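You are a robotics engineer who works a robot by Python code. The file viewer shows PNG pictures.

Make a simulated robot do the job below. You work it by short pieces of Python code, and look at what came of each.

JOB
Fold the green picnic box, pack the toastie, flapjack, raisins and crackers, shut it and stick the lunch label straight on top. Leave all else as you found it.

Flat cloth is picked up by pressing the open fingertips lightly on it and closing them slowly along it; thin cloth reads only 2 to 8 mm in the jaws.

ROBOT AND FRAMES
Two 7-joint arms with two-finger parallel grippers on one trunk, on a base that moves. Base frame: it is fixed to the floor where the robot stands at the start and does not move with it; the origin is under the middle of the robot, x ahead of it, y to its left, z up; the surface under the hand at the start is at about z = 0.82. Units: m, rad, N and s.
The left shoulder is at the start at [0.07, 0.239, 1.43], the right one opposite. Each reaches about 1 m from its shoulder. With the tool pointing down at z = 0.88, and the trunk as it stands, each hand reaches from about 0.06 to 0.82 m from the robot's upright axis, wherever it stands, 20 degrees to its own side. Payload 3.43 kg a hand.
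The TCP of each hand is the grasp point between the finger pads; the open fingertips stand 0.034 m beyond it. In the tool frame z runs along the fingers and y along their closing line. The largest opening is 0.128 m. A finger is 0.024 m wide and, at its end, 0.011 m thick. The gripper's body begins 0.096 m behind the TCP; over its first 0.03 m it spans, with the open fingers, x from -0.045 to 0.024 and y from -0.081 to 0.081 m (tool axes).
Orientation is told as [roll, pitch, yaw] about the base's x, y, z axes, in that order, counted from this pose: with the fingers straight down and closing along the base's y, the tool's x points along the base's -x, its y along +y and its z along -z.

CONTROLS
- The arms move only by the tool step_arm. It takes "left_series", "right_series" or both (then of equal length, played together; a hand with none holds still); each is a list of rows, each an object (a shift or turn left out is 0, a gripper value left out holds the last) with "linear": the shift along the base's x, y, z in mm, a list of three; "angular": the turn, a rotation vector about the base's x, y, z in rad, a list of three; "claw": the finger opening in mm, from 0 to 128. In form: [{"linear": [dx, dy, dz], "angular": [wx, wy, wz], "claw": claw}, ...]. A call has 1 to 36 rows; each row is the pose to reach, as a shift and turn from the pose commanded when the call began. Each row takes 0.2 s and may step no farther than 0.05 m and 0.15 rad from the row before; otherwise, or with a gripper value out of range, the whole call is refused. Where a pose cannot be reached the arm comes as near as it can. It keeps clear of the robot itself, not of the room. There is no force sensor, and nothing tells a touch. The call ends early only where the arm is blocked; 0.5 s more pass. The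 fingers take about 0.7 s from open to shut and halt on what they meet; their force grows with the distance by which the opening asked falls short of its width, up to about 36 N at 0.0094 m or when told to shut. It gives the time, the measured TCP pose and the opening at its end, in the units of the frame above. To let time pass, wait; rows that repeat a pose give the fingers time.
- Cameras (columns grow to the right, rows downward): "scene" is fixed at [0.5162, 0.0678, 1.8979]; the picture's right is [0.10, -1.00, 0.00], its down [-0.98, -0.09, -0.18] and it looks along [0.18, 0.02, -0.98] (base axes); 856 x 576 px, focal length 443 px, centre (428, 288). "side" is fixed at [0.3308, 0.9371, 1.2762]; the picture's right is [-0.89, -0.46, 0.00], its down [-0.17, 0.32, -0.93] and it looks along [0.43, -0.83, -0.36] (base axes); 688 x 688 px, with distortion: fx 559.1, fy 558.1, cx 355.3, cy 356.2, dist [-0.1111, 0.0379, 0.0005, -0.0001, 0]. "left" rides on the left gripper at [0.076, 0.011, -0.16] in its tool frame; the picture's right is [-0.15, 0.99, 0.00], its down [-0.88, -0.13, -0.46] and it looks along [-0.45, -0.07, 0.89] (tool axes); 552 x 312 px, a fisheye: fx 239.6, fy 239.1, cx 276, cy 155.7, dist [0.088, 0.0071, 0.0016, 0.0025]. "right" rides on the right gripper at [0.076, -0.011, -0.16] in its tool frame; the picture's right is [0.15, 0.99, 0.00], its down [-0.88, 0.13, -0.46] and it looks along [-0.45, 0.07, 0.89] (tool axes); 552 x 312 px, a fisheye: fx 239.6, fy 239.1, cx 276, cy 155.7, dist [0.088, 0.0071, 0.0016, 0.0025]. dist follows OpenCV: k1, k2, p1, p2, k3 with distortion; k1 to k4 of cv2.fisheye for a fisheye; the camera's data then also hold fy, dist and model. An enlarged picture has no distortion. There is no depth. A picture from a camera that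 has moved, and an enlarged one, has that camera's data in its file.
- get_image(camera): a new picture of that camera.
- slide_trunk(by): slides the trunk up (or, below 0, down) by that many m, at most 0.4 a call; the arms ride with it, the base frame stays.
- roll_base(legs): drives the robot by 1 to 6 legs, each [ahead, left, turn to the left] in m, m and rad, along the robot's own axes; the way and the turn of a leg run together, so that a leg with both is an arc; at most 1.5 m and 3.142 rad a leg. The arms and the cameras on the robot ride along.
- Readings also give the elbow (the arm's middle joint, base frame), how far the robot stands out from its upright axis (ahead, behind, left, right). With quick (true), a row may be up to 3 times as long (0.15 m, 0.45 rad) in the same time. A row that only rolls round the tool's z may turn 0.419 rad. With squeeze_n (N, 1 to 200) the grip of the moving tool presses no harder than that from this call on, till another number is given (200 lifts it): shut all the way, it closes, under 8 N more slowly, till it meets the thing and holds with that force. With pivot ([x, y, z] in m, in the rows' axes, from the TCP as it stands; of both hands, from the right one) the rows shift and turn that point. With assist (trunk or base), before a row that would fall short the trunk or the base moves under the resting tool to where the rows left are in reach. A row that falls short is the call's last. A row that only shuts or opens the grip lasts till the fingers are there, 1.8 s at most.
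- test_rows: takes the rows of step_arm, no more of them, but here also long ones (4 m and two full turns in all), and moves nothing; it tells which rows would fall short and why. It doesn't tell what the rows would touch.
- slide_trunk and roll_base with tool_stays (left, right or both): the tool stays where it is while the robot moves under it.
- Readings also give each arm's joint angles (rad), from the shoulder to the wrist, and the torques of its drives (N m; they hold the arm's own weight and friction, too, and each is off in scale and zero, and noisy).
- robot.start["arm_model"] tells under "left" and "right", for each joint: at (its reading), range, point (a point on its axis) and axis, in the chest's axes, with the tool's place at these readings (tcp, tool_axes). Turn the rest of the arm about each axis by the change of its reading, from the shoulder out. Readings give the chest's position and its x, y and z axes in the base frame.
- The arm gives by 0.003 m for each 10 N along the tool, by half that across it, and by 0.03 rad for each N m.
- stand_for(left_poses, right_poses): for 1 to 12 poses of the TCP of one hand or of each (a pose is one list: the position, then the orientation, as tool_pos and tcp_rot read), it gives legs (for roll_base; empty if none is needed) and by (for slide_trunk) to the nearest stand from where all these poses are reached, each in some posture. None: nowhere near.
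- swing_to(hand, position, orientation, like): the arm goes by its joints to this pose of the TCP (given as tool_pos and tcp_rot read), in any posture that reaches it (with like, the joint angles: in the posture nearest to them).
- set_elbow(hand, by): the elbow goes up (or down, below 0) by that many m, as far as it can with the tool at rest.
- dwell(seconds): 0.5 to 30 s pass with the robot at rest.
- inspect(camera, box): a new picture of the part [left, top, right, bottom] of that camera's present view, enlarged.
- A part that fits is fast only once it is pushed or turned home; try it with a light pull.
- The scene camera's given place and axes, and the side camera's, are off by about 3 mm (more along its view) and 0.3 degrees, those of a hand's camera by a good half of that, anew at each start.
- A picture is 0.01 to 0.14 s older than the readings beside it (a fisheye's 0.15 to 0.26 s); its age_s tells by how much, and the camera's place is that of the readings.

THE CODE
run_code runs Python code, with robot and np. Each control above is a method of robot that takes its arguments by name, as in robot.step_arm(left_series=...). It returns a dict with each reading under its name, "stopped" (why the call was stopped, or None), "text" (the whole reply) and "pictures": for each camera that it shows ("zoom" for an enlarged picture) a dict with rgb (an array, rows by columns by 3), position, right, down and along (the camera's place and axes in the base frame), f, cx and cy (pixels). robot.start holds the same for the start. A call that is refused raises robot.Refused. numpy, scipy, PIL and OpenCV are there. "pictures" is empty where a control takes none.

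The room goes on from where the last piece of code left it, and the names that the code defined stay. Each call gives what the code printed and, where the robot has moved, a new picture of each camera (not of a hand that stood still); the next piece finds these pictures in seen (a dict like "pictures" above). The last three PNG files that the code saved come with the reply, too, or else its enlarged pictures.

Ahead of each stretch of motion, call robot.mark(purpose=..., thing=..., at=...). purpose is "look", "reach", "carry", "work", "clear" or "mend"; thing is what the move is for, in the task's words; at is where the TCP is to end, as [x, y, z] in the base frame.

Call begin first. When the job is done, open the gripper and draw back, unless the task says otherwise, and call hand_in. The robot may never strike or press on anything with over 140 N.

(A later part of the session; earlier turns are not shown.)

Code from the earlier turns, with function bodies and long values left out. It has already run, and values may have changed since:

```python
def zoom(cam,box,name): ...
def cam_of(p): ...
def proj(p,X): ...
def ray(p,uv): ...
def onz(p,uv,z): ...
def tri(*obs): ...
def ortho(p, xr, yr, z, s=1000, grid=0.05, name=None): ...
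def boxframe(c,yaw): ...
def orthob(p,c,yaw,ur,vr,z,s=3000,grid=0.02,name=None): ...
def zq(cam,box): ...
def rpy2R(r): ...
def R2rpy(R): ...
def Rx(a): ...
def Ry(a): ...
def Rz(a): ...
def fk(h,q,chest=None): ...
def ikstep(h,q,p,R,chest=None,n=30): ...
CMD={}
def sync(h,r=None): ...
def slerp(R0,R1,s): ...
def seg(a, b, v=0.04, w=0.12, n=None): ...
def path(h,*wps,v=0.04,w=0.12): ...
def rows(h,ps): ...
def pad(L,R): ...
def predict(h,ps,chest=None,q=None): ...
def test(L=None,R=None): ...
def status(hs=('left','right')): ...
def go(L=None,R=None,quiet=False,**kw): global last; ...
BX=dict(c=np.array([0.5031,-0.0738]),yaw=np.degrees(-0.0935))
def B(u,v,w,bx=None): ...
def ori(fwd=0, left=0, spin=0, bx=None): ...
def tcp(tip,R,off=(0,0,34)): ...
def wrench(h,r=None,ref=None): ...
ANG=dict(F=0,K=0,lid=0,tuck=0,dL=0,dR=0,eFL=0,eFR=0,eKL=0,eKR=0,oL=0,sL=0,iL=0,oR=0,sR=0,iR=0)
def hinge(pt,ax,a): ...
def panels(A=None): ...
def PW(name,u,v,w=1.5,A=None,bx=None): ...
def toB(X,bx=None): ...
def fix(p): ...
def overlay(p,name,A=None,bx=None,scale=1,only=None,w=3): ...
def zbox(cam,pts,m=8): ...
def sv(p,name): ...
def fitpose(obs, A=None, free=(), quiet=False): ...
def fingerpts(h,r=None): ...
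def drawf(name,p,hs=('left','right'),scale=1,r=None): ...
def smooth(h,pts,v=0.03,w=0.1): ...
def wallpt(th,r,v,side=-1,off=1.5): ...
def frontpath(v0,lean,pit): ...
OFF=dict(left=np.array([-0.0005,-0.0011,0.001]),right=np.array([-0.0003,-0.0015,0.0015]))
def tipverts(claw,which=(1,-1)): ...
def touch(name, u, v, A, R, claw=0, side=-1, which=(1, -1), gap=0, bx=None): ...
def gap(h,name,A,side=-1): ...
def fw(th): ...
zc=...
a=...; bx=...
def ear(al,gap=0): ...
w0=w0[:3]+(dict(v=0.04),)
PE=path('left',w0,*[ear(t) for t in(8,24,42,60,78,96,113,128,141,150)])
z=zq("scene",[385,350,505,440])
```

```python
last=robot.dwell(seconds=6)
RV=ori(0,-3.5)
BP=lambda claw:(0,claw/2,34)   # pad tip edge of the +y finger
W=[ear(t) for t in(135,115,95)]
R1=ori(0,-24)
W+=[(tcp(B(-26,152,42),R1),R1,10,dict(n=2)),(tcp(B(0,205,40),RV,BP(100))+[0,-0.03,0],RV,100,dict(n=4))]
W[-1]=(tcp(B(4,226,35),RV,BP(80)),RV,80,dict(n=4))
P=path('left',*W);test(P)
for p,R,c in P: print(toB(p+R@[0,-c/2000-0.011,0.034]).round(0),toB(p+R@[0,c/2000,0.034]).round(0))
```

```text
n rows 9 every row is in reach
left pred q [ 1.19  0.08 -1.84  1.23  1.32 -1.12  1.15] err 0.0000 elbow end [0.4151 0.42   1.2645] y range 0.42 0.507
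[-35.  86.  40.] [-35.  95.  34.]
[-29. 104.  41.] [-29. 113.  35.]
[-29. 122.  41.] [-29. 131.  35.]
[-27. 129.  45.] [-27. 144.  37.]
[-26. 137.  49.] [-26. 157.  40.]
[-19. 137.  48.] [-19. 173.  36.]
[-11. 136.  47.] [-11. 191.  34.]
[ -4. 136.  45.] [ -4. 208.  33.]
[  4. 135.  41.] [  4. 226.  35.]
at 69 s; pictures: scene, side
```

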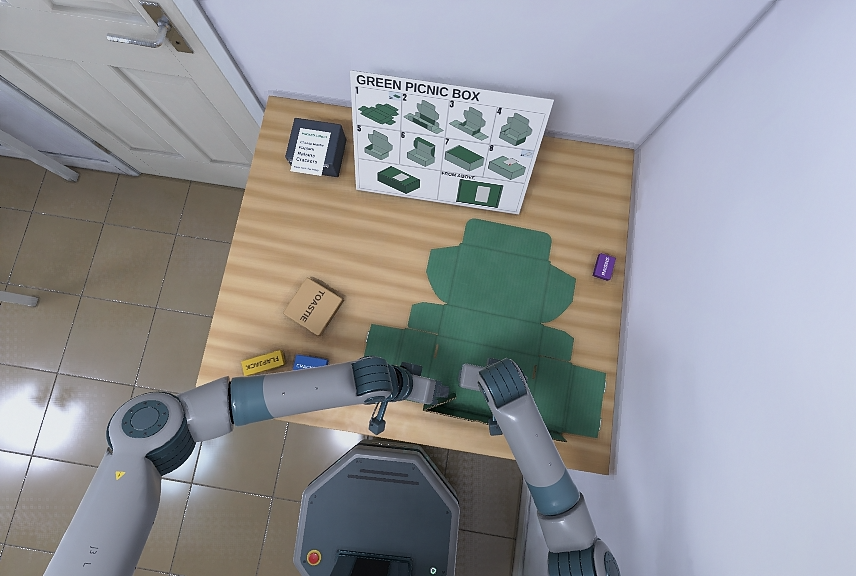

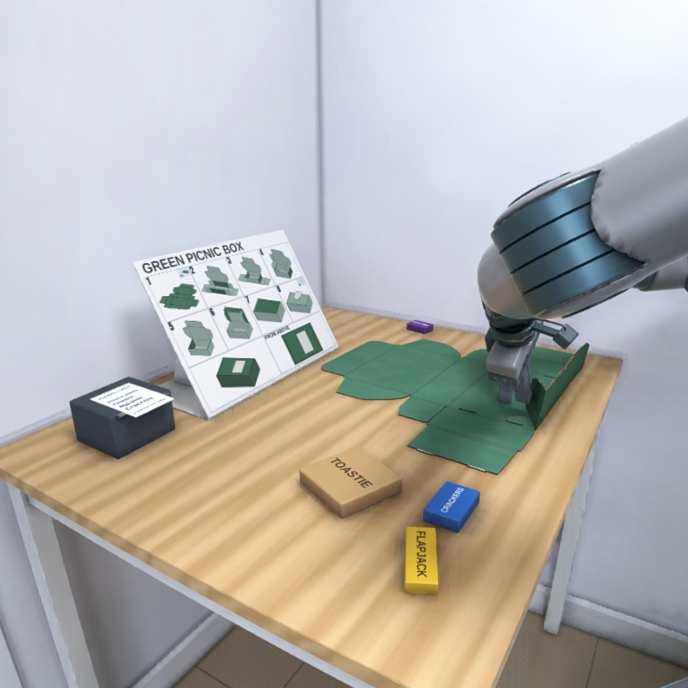

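```python
robot.mark(purpose="clear",thing="green picnic box left front ear",at=P[-1][0].tolist())
go(P)
z=zq("side",[440,290,660,490]);overlay(z,'a.png',dict(eFL=86),only=['F','eFL','base'])
overlay(robot.get_image(camera='left')['pictures']['left'],'b.png',dict(eFL=86),scale=2,w=1.5)
def predict_roll(h,d,q=None):
    q=last[h+'_joint angles'] if q is None else q
    for s in np.linspace(0,1,8)[1:]:
        ch=(np.array(last['chest position'])+np.array(d)*s,np.array(last['chest axes']).T)
        q,e=ikstep(h,q,CMD[h][0],CMD[h][1],ch)
    print(h,d,np.round(q,2),'elbow',fk(h,q,ch)[2][3],'err %.4f'%e);return q,ch
for d in[(0.12,0,0),(0.12,0.04,0),(0.09,0.04,0)]: predict_roll('right',d)
```

```text
left pos [0.5341 0.1177 0.8942] err mm [-0.5 -3.7  3. ] rot err [ 0.002  0.003 -0.002] open 0.0794 elbow [0.4197, 0.4231, 1.2672] q [ 1.21  0.07 -1.85  1.26  1.32 -1.12  1.18]
t 71.7 out [0.637, 0.299, 0.318, 0.494] base [-0.0549, 0.1815, -0.006] chest [-0.0461, 0.1825, 1.4288]
right (0.12, 0, 0) [ 0.2   0.54 -0.6   1.89  0.56 -1.72  0.77] elbow [ 0.2368 -0.2636  1.0649] err 0.0000
right (0.12, 0.04, 0) [ 0.18  0.61 -0.56  1.88  0.61 -1.68  0.72] elbow [ 0.2264 -0.2494  1.0778] err 0.0000
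right (0.09, 0.04, 0) [ 0.24  0.58 -0.56  1.8   0.62 -1.68  0.69] elbow [ 0.22   -0.2393  1.0782] err 0.0000
at 72 s; pictures: scene, left, side, a.png, b.png
```

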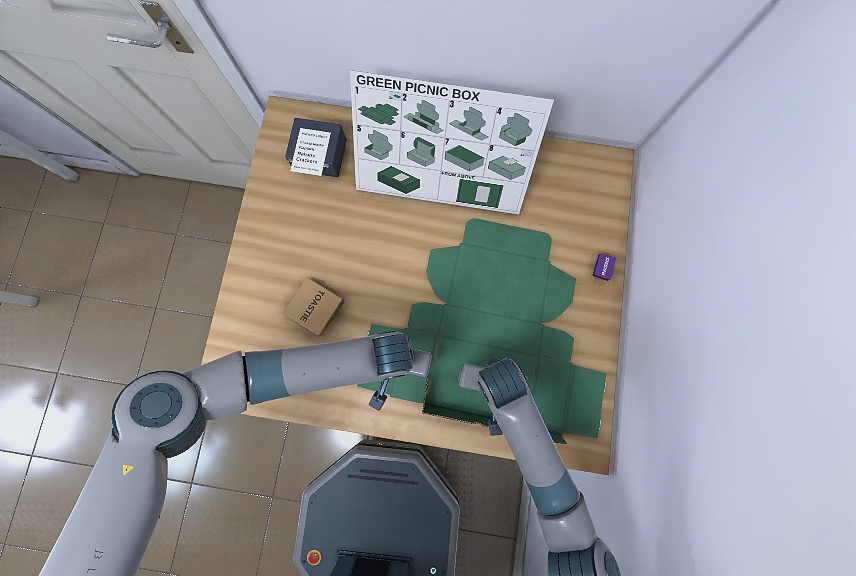

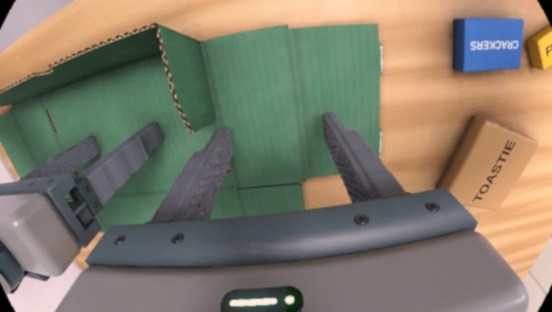

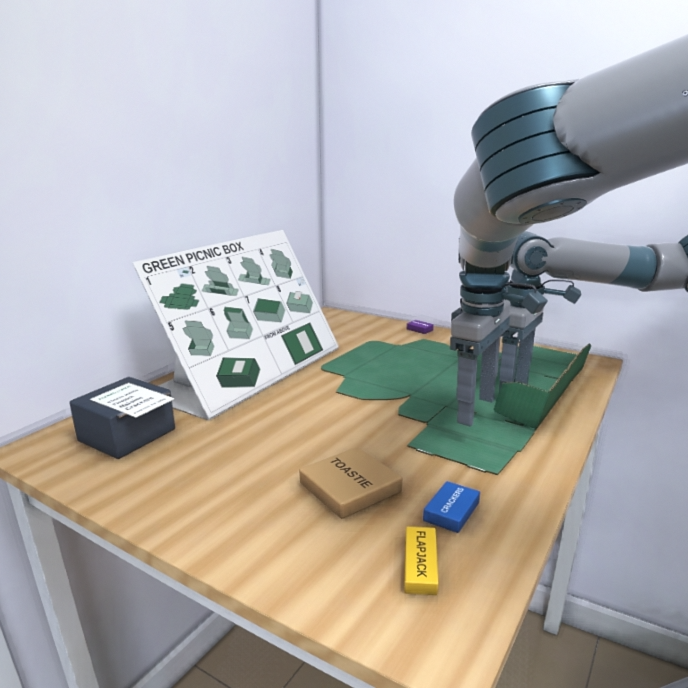

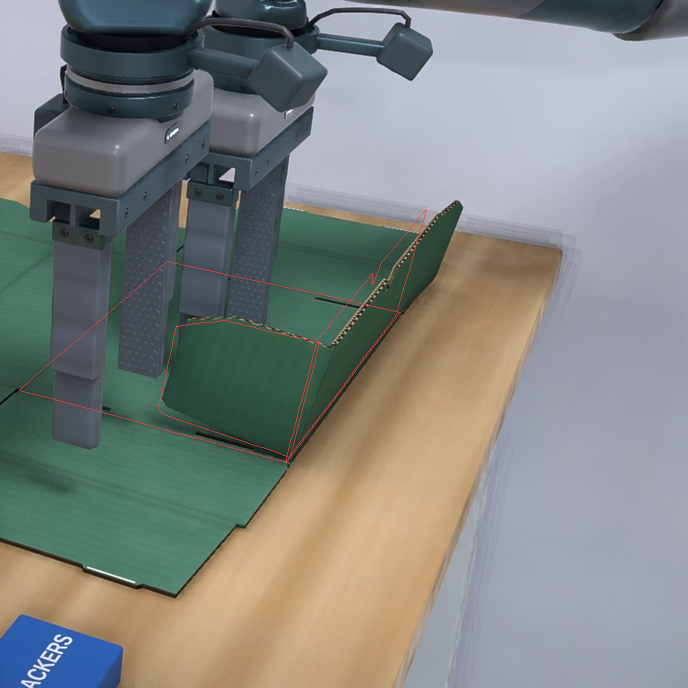

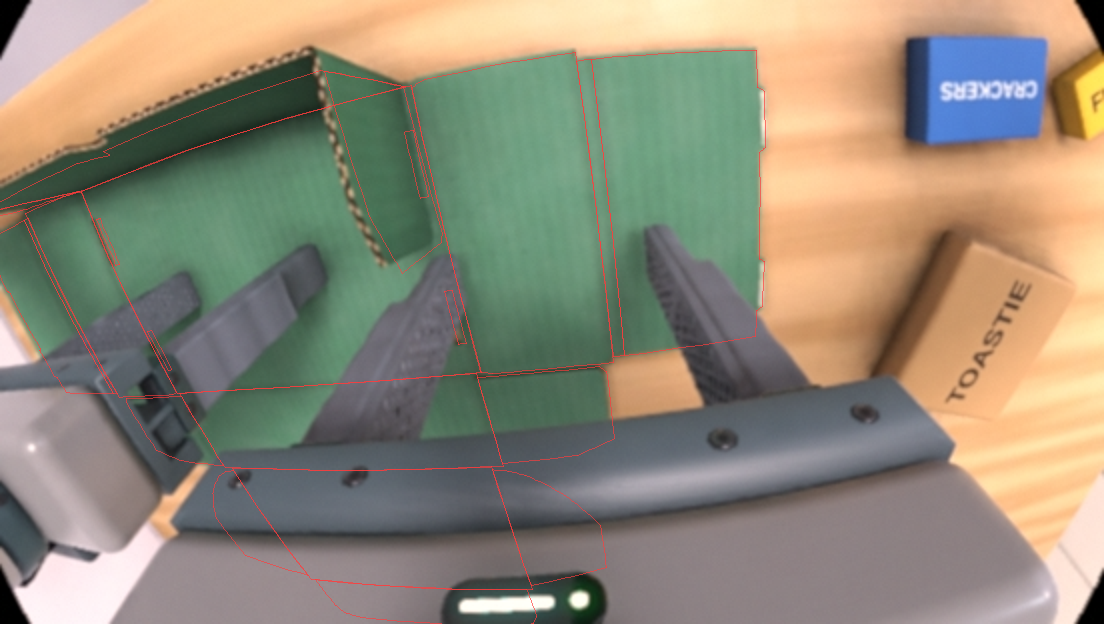

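```python
z=sv(zq("scene",[385,350,585,460]),'a.png');zc=z
```

```text
at 72 s; pictures: a.png
```

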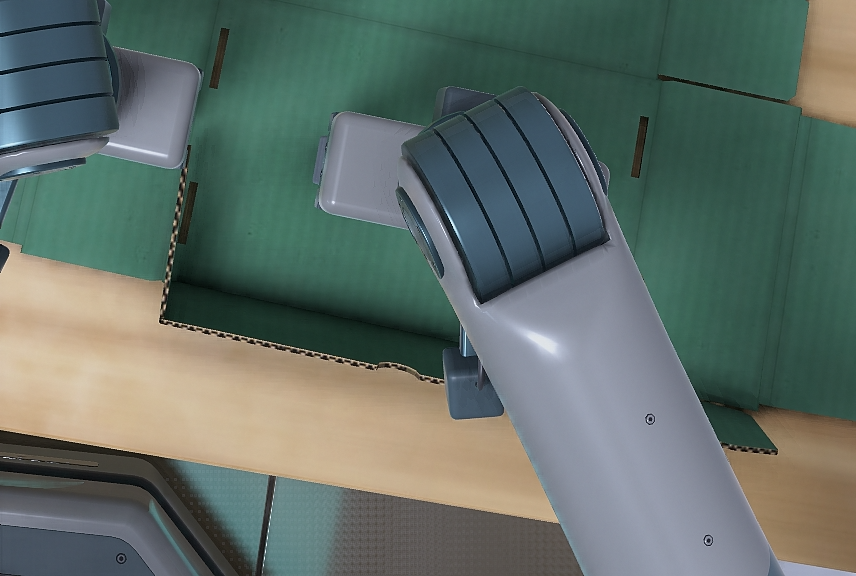

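```python
bx,a=fitpose([(zc,'base',60.5,119.65,3,224.5,29),(zc,'base',26.5,119.65,3,214,88),(zc,'base',60.5,-119.65,3,644,117),(zc,'base',26.5,-119.65,3,636,178),(zc,'F',-160,123.2,1.5,162,321),(zc,'F',-160,10,1.5,379,368),(zc,'eFR',-142,-200.2,1.5,777,452),(zc,'eFL',-89,200.2,1.5,189,146)],dict(F=80,eFL=88),free=['F','eFL','eFR'])
robot.mark(purpose="reach",thing="green picnic box left back ear",at=(np.array(last['left_tool_pos'])+[0.11,0,0]).tolist())
last=robot.roll_base(legs=[[0.11,0.0,0]],tool_stays='right');print(last['text'])
zc=sv(zq("scene",[385,350,585,460]),'a.png')
```

```text
{'c': array([ 0.5092, -0.0651]), 'yaw': np.float64(-6.2516894363164415)} {'F': np.float64(79.9), 'eFL': np.float64(87.5), 'eFR': np.float64(-3.1)} res [0.5 0.6 0.7 0.4 0.8 0.1 0.4 0.2]
clock: 74.4
left_tool_pos: [0.6469, 0.1203, 0.893]
left_tcp_rot: [-0.059, 0.003, -0.11]
left_opening: 0.0794
left_joint angles: [1.204, 0.073, -1.854, 1.253, 1.323, -1.122, 1.169]
left_joint torques: [22.04, 0.07, 6.96, 2.46, -0.36, 0.39, -0.01]
left_elbow: [0.5318, 0.4176, 1.2655]
right_tool_pos: [0.5117, -0.0673, 0.857]
right_tcp_rot: [0.001, 0.004, -0.097]
right_opening: 0.0901
right_joint angles: [0.206, 0.541, -0.592, 1.895, 0.571, -1.735, 0.771]
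right_joint torques: [9.39, 7.92, 2.63, 3.78, -0.07, 0.88, -0.24]
right_elbow: [0.2323, -0.2612, 1.065]
trunk travel left (down, up): [-0.911, 0.029]
robot x, y, heading: [0.0614, 0.1839, -0.003]
stands out: [0.638, 0.299, 0.318, 0.53]
chest position: [0.0668, 0.1808, 1.4304]
chest axes: [[1.0, -0.0027, -0.003], [0.0027, 1.0, 0.0008], [0.003, -0.0008, 1.0]]
at 74 s; pictures: scene, left, side, a.png
```

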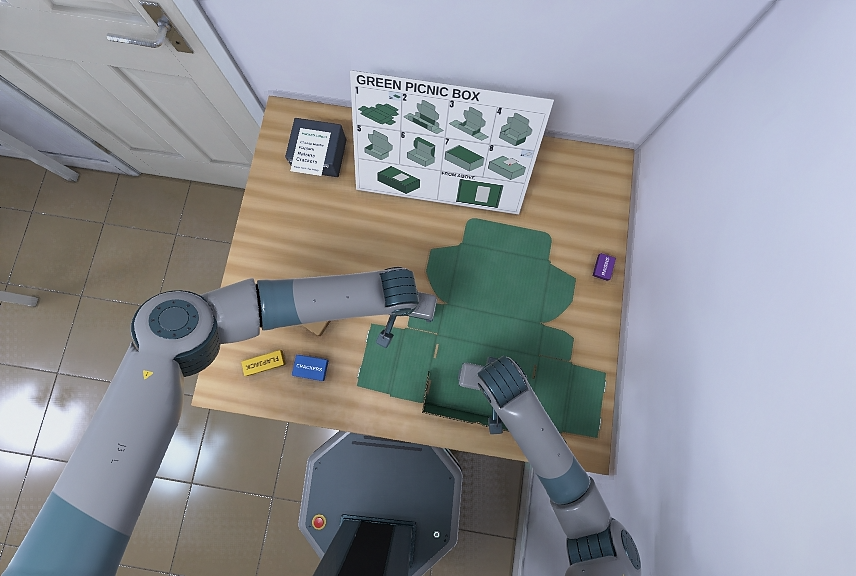

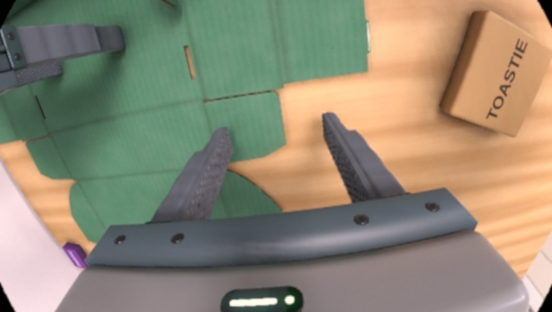

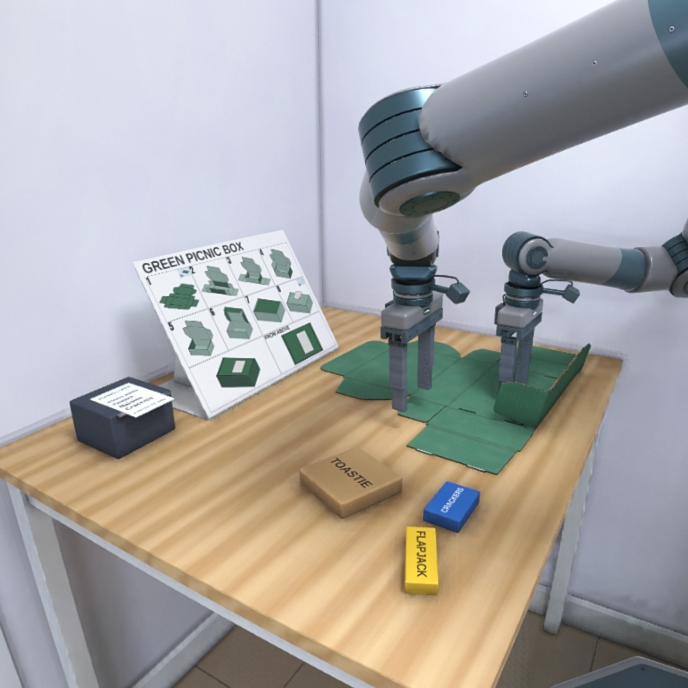

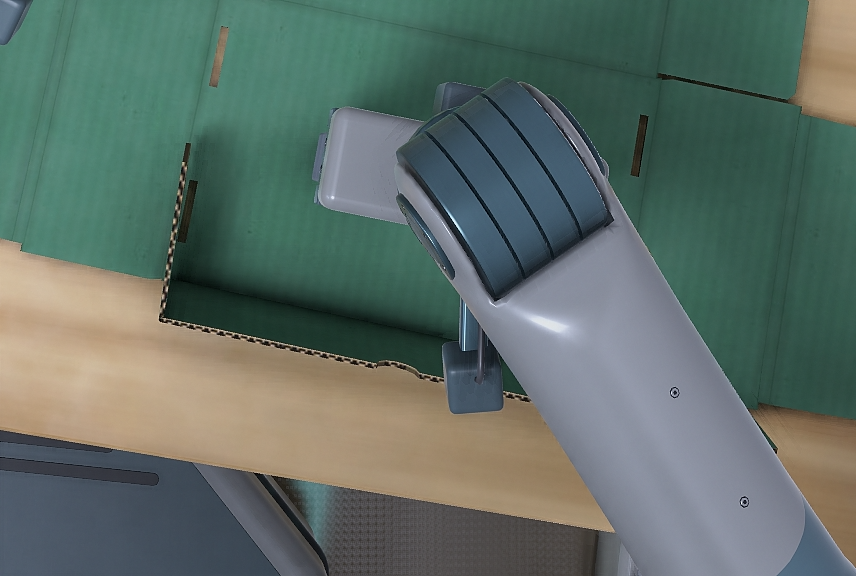

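```python
BX.update(c=np.array([0.5101,-0.0651]),yaw=-6.26);ANG.update(F=80,eFL=87.5)
sync('left');OFF['left']=np.zeros(3)
ROFF=dict(left=np.eye(3),right=np.eye(3))
def learn(h):
    OFF[h]=np.array(last[h+'_tool_pos'])-CMD[h][0]
def pose(h,tip,R,off,claw,**o): return (tcp(tip,R,off)-OFF[h],R,claw,o)
def tipB(h,off):
    return toB(np.array(last[h+'_tool_pos'])+rpy2R(last[h+'_tcp_rot'])@np.array(off)/1000)
RV=ori(0,-3.5)
P=path('left',pose('left',B(116,207,6),RV,BP(100),100,n=3));test(P)
robot.mark(purpose="reach",thing="green picnic box left back ear",at=P[-1][0].tolist())
go(P);learn('left');print(tipB('left',BP(100)),last['left_joint torques'])
z=zq("left",[300,80,400,170]);overlay(z,'a.png');drawf('a.png',z,['left'])
z=zq("side",[370,370,450,450]);overlay(z,'b.png');drawf('b.png',z,['left'])
```

```text
n rows 3 every row is in reach
left pred q [ 1.14 -0.04 -1.86  1.08  1.32 -1.09  1.12] err 0.0000 elbow end [0.5157 0.3709 1.2454] y range 0.371 0.403
left pos [0.6436 0.0805 0.8623] err mm [ 0.8  0.  -0.5] rot err [-0.     0.004 -0.001] open 0.0995 elbow [0.5195, 0.3764, 1.2445] q [ 1.14 -0.03 -1.85  1.1   1.31 -1.1   1.13]
t 75.5 out [0.636, 0.299, 0.3, 0.531] base [0.0611, 0.1839, -0.001] chest [0.0662, 0.1794, 1.4292]
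[116.7151 207.0861   5.4676] [21.16, -0.76, 6.88, 2.64, -0.41, 0.5, 0.06]
at 76 s; pictures: scene, left, side, a.png, b.png
```

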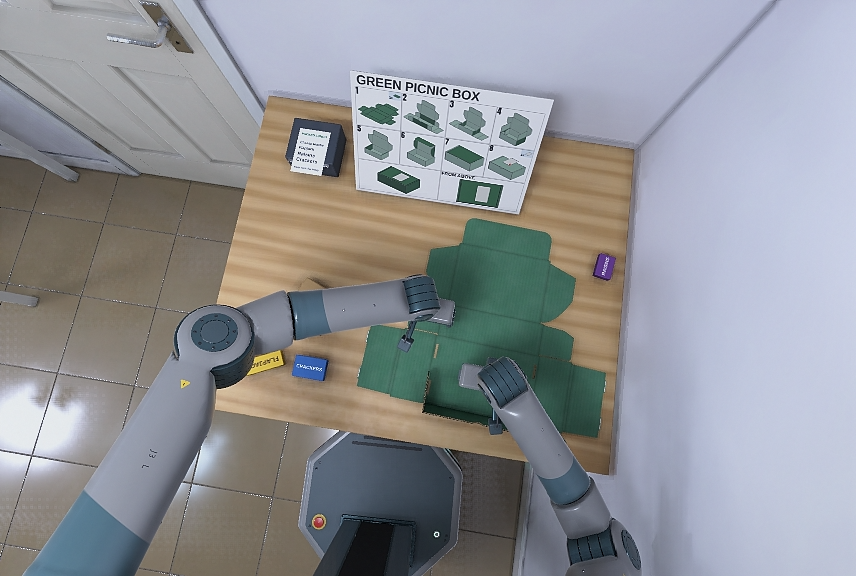

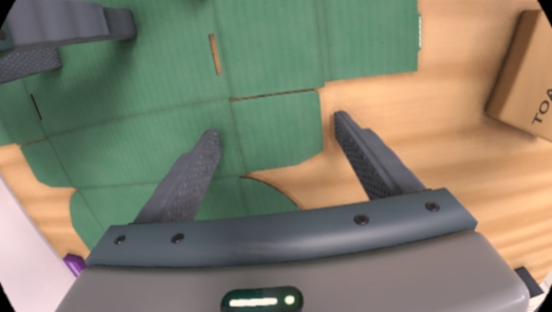

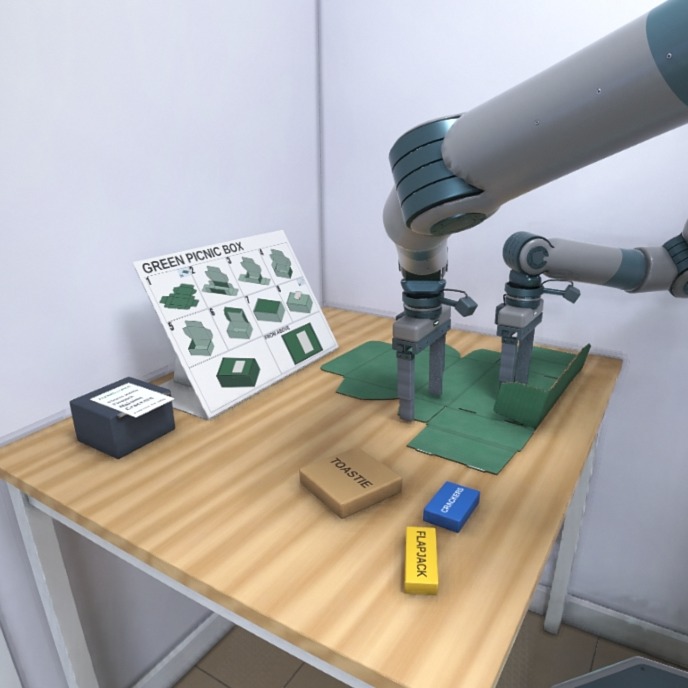

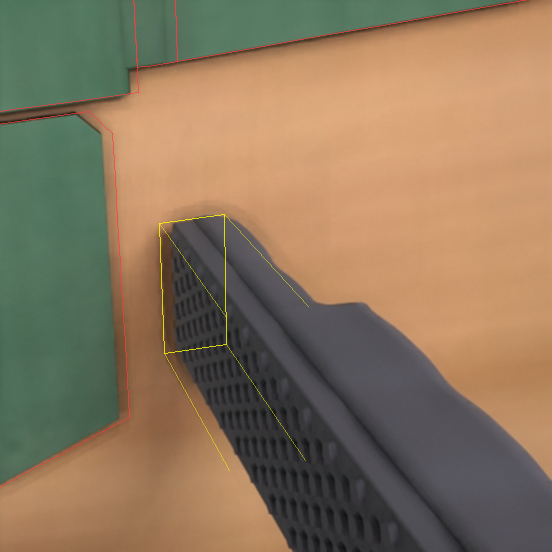

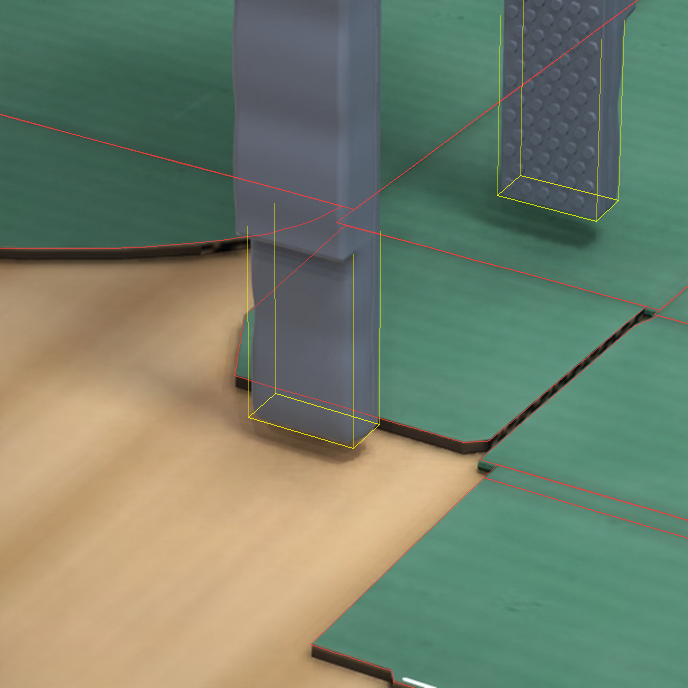

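```python
ref=last
P=path('left',pose('left',B(116,204,-0.8),RV,BP(100),100,n=2))
robot.mark(purpose="reach",thing="green picnic box left back ear",at=P[-1][0].tolist())
go(P);print(tipB('left',BP(100)),last['left_joint torques'],wrench('left',ref=ref))
P=path('left',(CMD['left'][0],None,76))
go(P,squeeze_n=5);o=last['left_opening']*1000;print(tipB('left',BP(o)),last['left_joint torques'],wrench('left',ref=ref))
z=zq("left",[280,80,380,170]);overlay(z,'a.png');drawf('a.png',z,['left'])
z=zq("side",[370,370,450,450]);overlay(z,'b.png');drawf('b.png',z,['left'])
```

```text
left pos [0.6416 0.0761 0.8576] err mm [-0.  -1.4  1.1] rot err [-0.002  0.002 -0.001] open 0.0997 elbow [0.5173, 0.3713, 1.2409] q [ 1.13 -0.04 -1.85  1.08  1.3  -1.1   1.13]
t 76.2 out [0.634, 0.299, 0.3, 0.531] base [0.0611, 0.1839, -0.003] chest [0.0659, 0.1795, 1.4292]
[115.2807 202.4571   0.7196] [19.5, -2.13, 6.31, 2.42, -0.2, 0.89, -0.02] [ 0.8129 -2.8224 -4.4212]
left pos [0.6414 0.0756 0.8571] err mm [-0.2 -1.9  0.6] rot err [-0.001  0.006 -0.004] open 0.0769 elbow [0.5158, 0.3722, 1.2418] q [ 1.13 -0.04 -1.85  1.08  1.31 -1.1   1.12]
t 78.2 out [0.635, 0.299, 0.3, 0.531] base [0.0611, 0.1839, -0.003] chest [0.0661, 0.1794, 1.4292]
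[115.0926 190.4118   0.9474] [20.53, -0.78, 6.21, 2.33, -0.36, 0.58, 0.08] [ 0.4618 -0.4366 -2.0173]
at 78 s; pictures: scene, left, side, a.png, b.png
```

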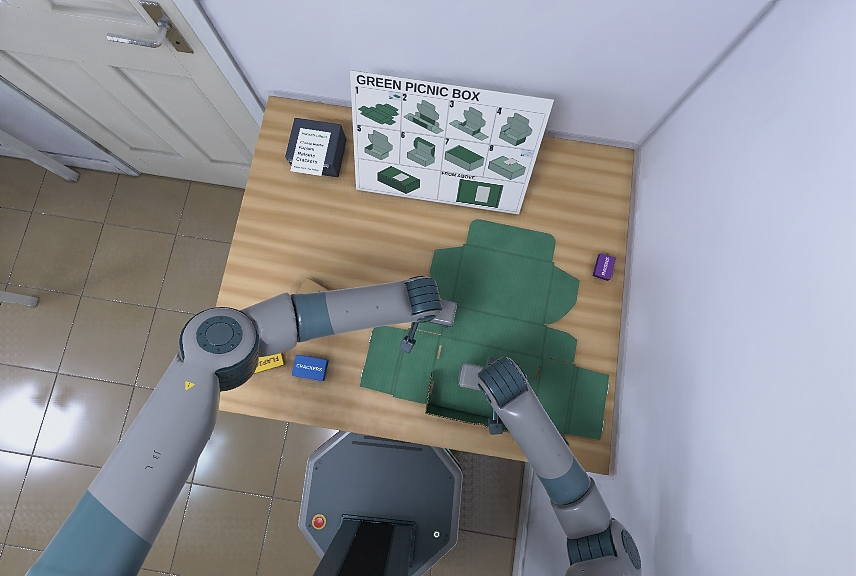

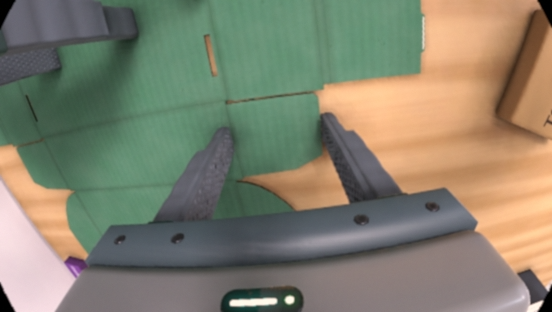

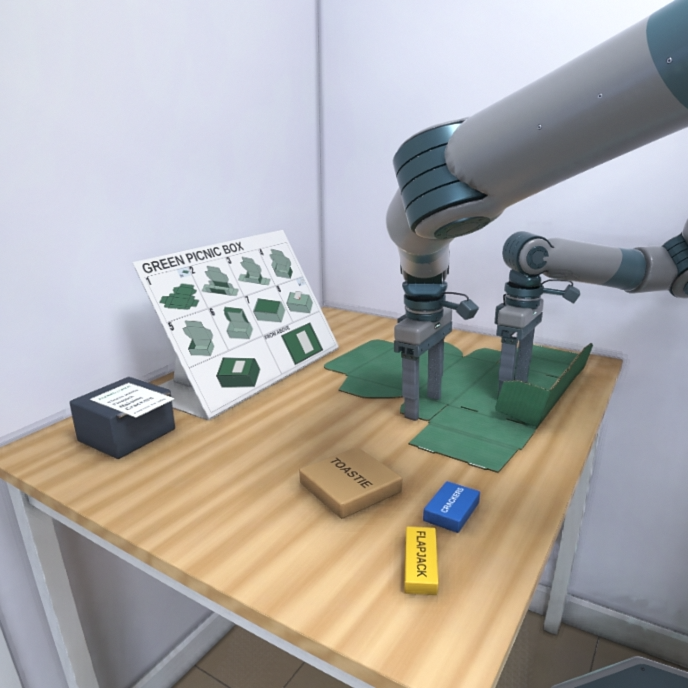

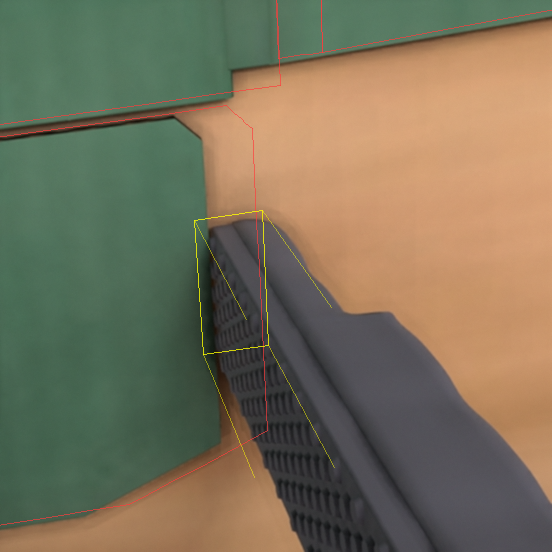

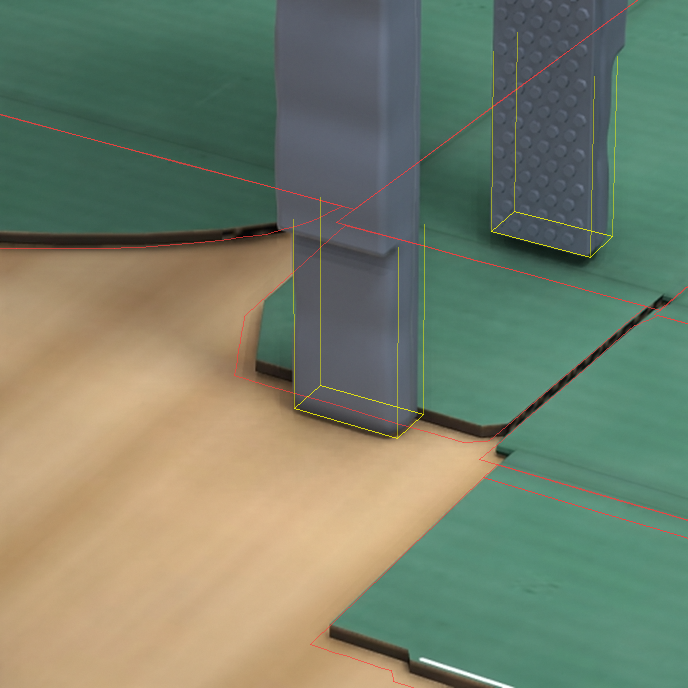

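```python
sync('right');OFF['right']=np.zeros(3);ref=last
P=path('right',(CMD['right'][0]+[0,0,-0.0045],None,90,dict(n=1)))
robot.mark(purpose="work",thing="green picnic box",at=P[-1][0].tolist())
go(R=P);print(wrench('right',ref=ref))
robot.mark(purpose="work",thing="green picnic box left back ear",at=CMD['left'][0].tolist())
P=path('left',(CMD['left'][0],None,60))
go(P,squeeze_n=5);o=last['left_opening']*1000;print(tipB('left',BP(o)),last['left_joint torques'],wrench('left',ref=ref))
zc=sv(zq("scene",[345,300,625,490]),'c.png')
z=zq("left",[280,80,380,170]);sv(z,'a.png')
```

```text
right pos [ 0.5095 -0.0663  0.8573] err mm [0.  0.  4.3] rot err [0. 0. 0.] open 0.09 elbow [0.2346, -0.2615, 1.069] q [ 0.21  0.54 -0.59  1.89  0.57 -1.73  0.77]
t 78.7 out [0.634, 0.299, 0.301, 0.53] base [0.0611, 0.1839, -0.003] chest [0.0655, 0.1804, 1.4288]
[ 3.4045 -0.7855 -8.7741]
left pos [0.6419 0.0799 0.8561] err mm [ 0.3  2.4 -0.4] rot err [ 0.005 -0.005 -0.006] open 0.0619 elbow [0.5158, 0.3722, 1.2418] q [ 1.13 -0.04 -1.85  1.08  1.3  -1.1   1.13]
t 80.3 out [0.633, 0.299, 0.301, 0.53] base [0.0611, 0.184, -0.001] chest [0.0659, 0.1812, 1.431]
[115.5125 187.5041   0.6213] [20.89, -5.95, 8.09, 3.83, 0.37, 1.83, 0.06] [-0.0717 -6.7747  0.5004]
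at 80 s; pictures: scene, left, side, c.png, a.png
```

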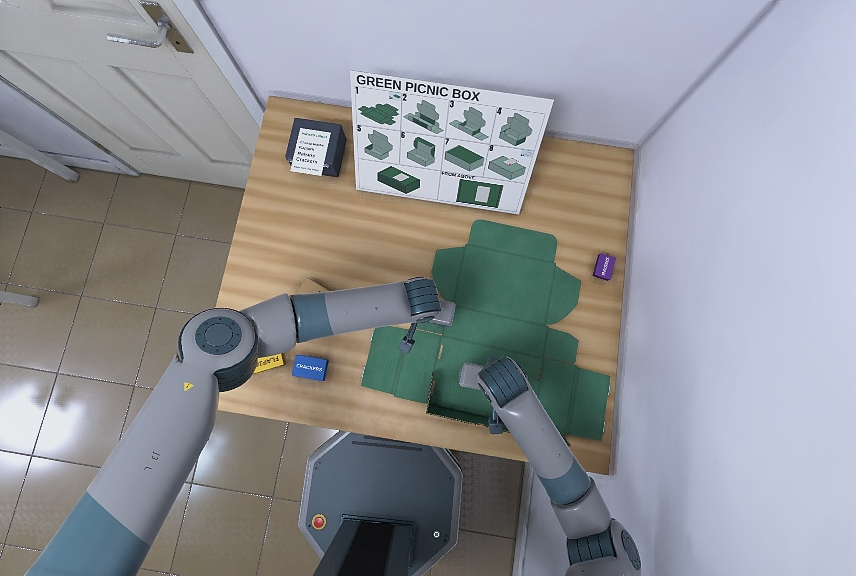

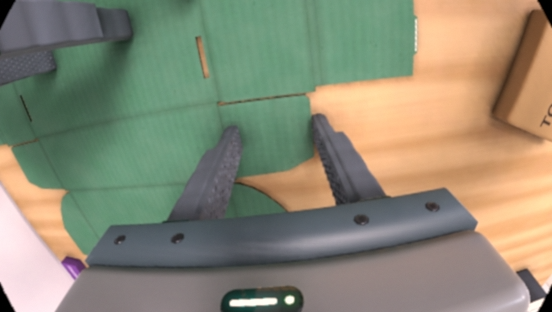

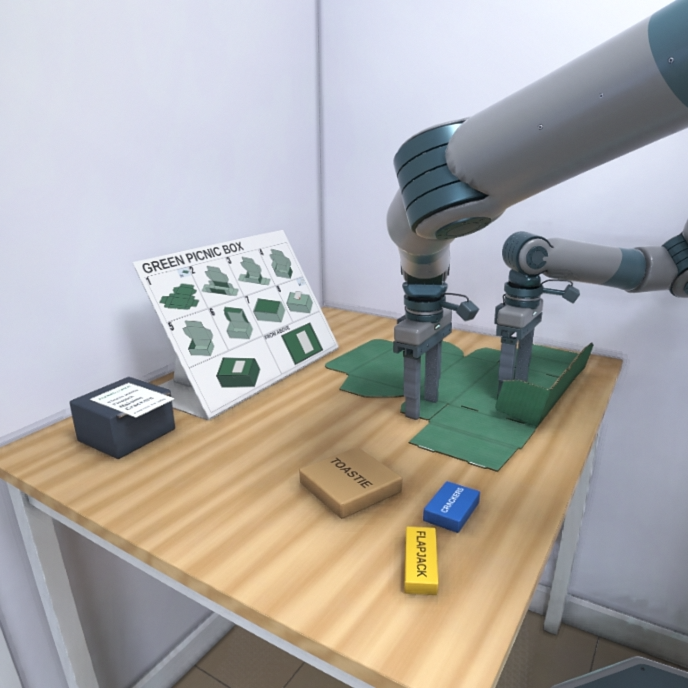

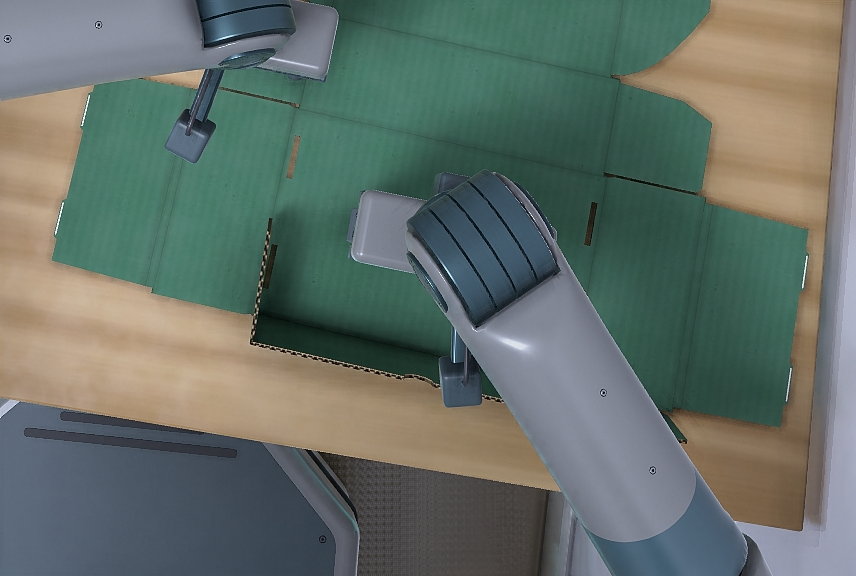

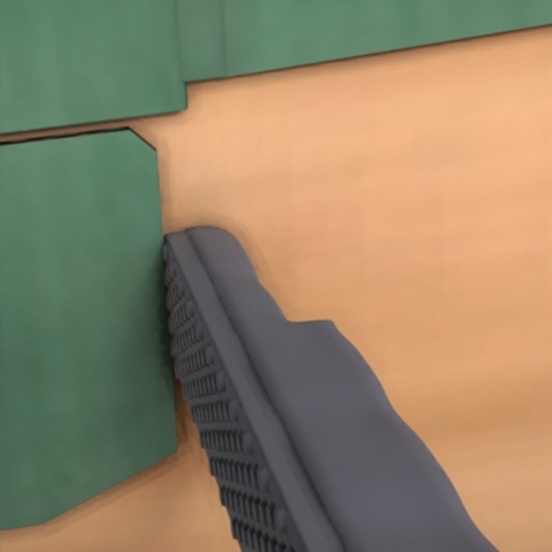

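```python
bx,a=fitpose([(zc,'base',60.5,119.65,3,297,136),(zc,'base',26.5,119.65,3,289,178),(zc,'iL',-76,287.3,3,53,259),(zc,'iR',76,-287.3,3,808,229),(zc,'iR',-76,-287.3,3,781,426),(zc,'F',-160,123.2,1.5,252,343)],free=['F'])
BX.update(bx);status(['right'])
c0=tipB('left',BP(o));cc=toB(CMD['left'][0]+CMD['left'][1]@np.array(BP(60))/1000);print('measured',c0,'commanded',cc)
R=CMD['left'][1];p0=CMD['left'][0].copy()
def arcd(al,r=77,s=1,slack=0):
    t=np.radians(al);return B(0,s*((r+slack)*np.cos(t)-r),(r+slack)*np.sin(t))-B(0,0,0)
I0=4.5
def lift(al,itf): return (p0+B(0,I0,0)-B(0,0,0)+arcd(al,slack=-itf),R,60,dict(n=1))
P=path('left',*[lift(al,i) for al,i in((4,4.5),(11,4.5),(21,4.3),(32,4),(43,3.7),(54,3.4),(63,3))])
test(P)
robot.mark(purpose="work",thing="green picnic box left back ear",at=P[-1][0].tolist())
go(P)
z=zq("side",[360,330,480,450]);overlay(z,'a.png',dict(eKL=63),only=['K','eKL','base'])
```

```text
{'c': array([ 0.5084, -0.0751]), 'yaw': np.float64(-6.960082691847741)} {'F': np.float64(79.3)} res [1.1 0.3 1.3 0.9 0.3 0.9]
right pos [ 0.5105 -0.069   0.8564] err mm [ 1.  -2.7  3.4] rot err [-0.001 -0.002 -0.002] open 0.09 elbow [0.2346, -0.2615, 1.069] q [ 0.21  0.54 -0.59  1.89  0.57 -1.73  0.77]
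t 80.3 out [0.633, 0.299, 0.301, 0.53] base [0.0611, 0.184, -0.001] chest [0.0659, 0.1812, 1.431]
measured [113.6668 199.0265   0.6213] commanded [113.3705 195.436    0.91  ]
n rows 7 every row is in reach
left pred q [ 1.21 -0.09 -1.81  1.13  1.34 -1.18  1.18] err 0.0002 elbow end [0.5241 0.3495 1.2746] y range 0.349 0.371
left pos [0.6373 0.0384 0.9232] err mm [ 0.4 -0.4  0.8] rot err [ 0.002  0.003 -0.004] open 0.0603 elbow [0.5268, 0.3505, 1.2774] q [ 1.21 -0.09 -1.81  1.14  1.34 -1.19  1.2 ]
t 82.4 out [0.627, 0.299, 0.303, 0.53] base [0.0611, 0.1839, -0.003] chest [0.0652, 0.1796, 1.4321]
at 82 s; pictures: scene, left, side, a.png
```

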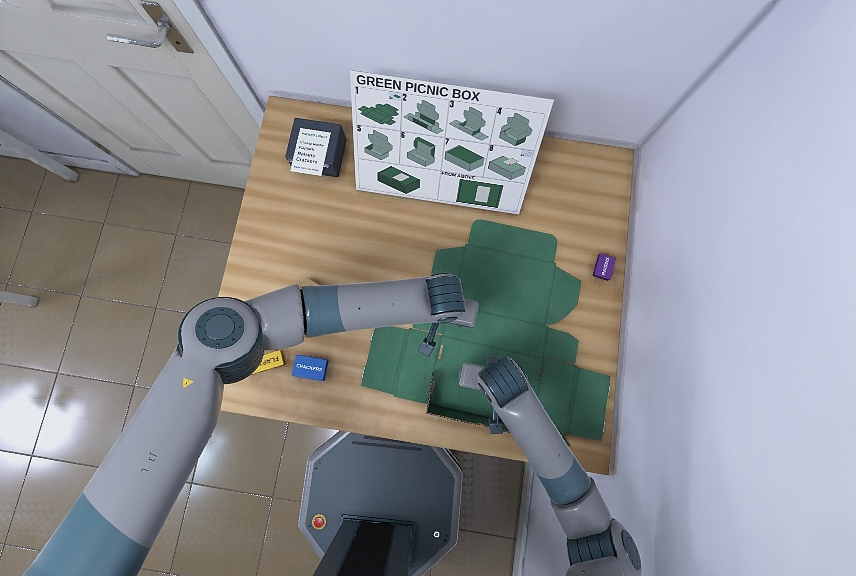

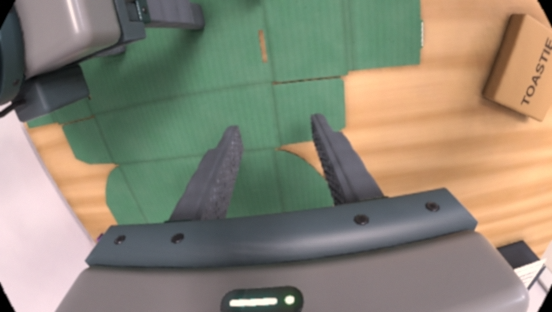

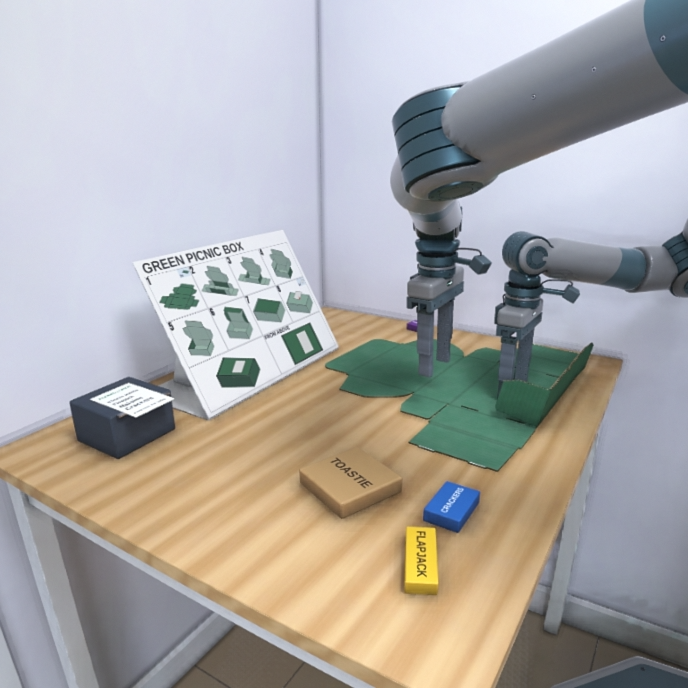

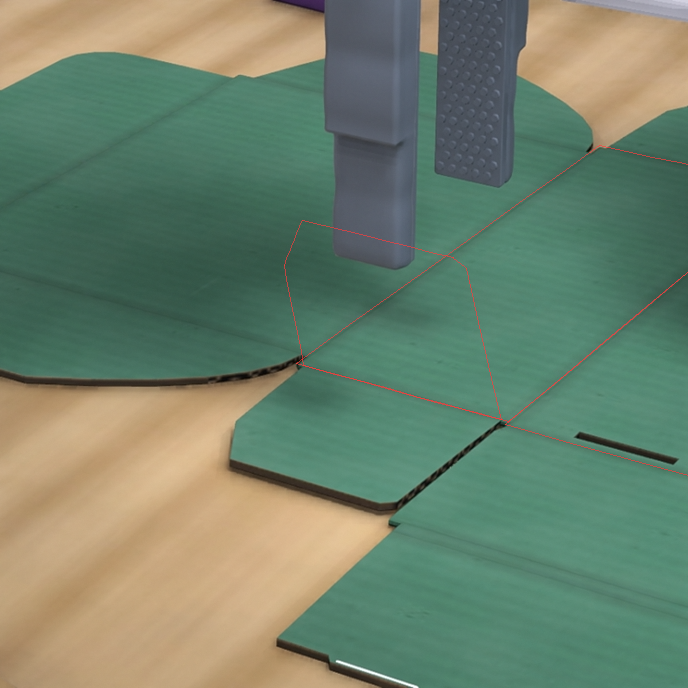

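```python
z=zq("side",[385,390,455,440]);overlay(z,'a.png',only=['K','eKL','base','oL','dL'])
z=sv(zq("side",[408,345,462,390]),'b.png')
z=sv(zq("left",[295,100,345,150]),'c.png')
```

```text
at 82 s; pictures: a.png, b.png, c.png
```

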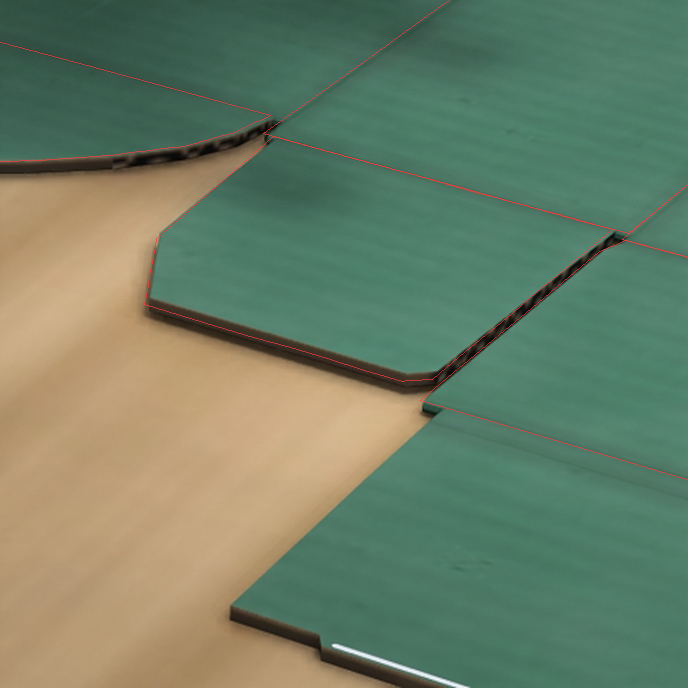

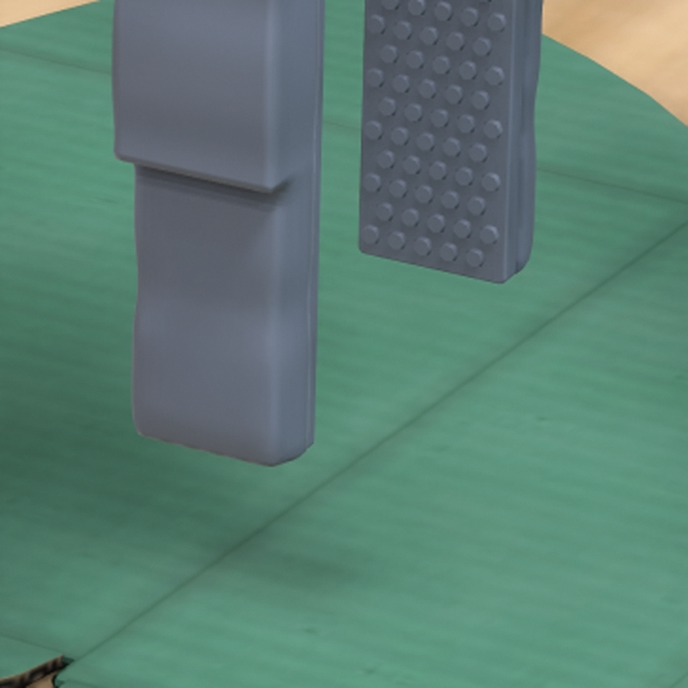

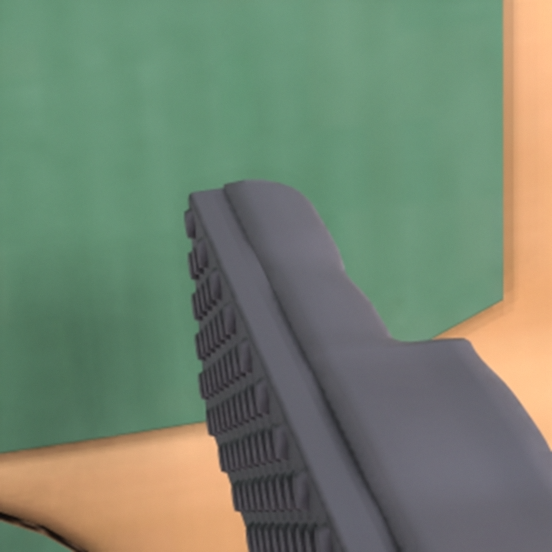

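```python
learn('left')
RV=ori(0,-2.5)
P=path('left',pose('left',B(116,204,22),RV,BP(100),100,n=3),pose('left',B(116,205,6),RV,BP(100),100,n=1),pose('left',B(116,203,-0.9),RV,BP(100),100,n=1),pose('left',B(116,199,-0.9),RV,BP(100),100,n=1),pose('left',B(116,196.3,-0.9),RV,BP(100),100,n=1))
ref=last
robot.mark(purpose="mend",thing="green picnic box left back ear",at=P[-1][0].tolist())
go(P,squeeze_n=200);print(tipB('left',BP(100)),last['left_joint torques'],wrench('left',ref=ref))
z=sv(zq("left",[305,90,375,150]),'a.png')
z=zq("side",[385,390,455,440]);overlay(z,'b.png',only=['K','eKL','base','oL','dL']);drawf('b.png',z,['left'])
```

```text
left pos [0.6418 0.0607 0.8553] err mm [0.7 2.7 1. ] rot err [ 0.017 -0.001  0.004] open 0.1006 elbow [0.5123, 0.3436, 1.239] q [ 1.12 -0.11 -1.86  1.    1.31 -1.12  1.11]
t 84.1 out [0.632, 0.299, 0.305, 0.53] base [0.0611, 0.184, -0.001] chest [0.0645, 0.1813, 1.43]
[115.6843 200.0204   0.1626] [18.29, -5.89, 6.64, 3.22, 0.22, 2.44, 0.0] [ 1.3244 -7.8147 -8.1477]
at 84 s; pictures: scene, left, side, a.png, b.png
```

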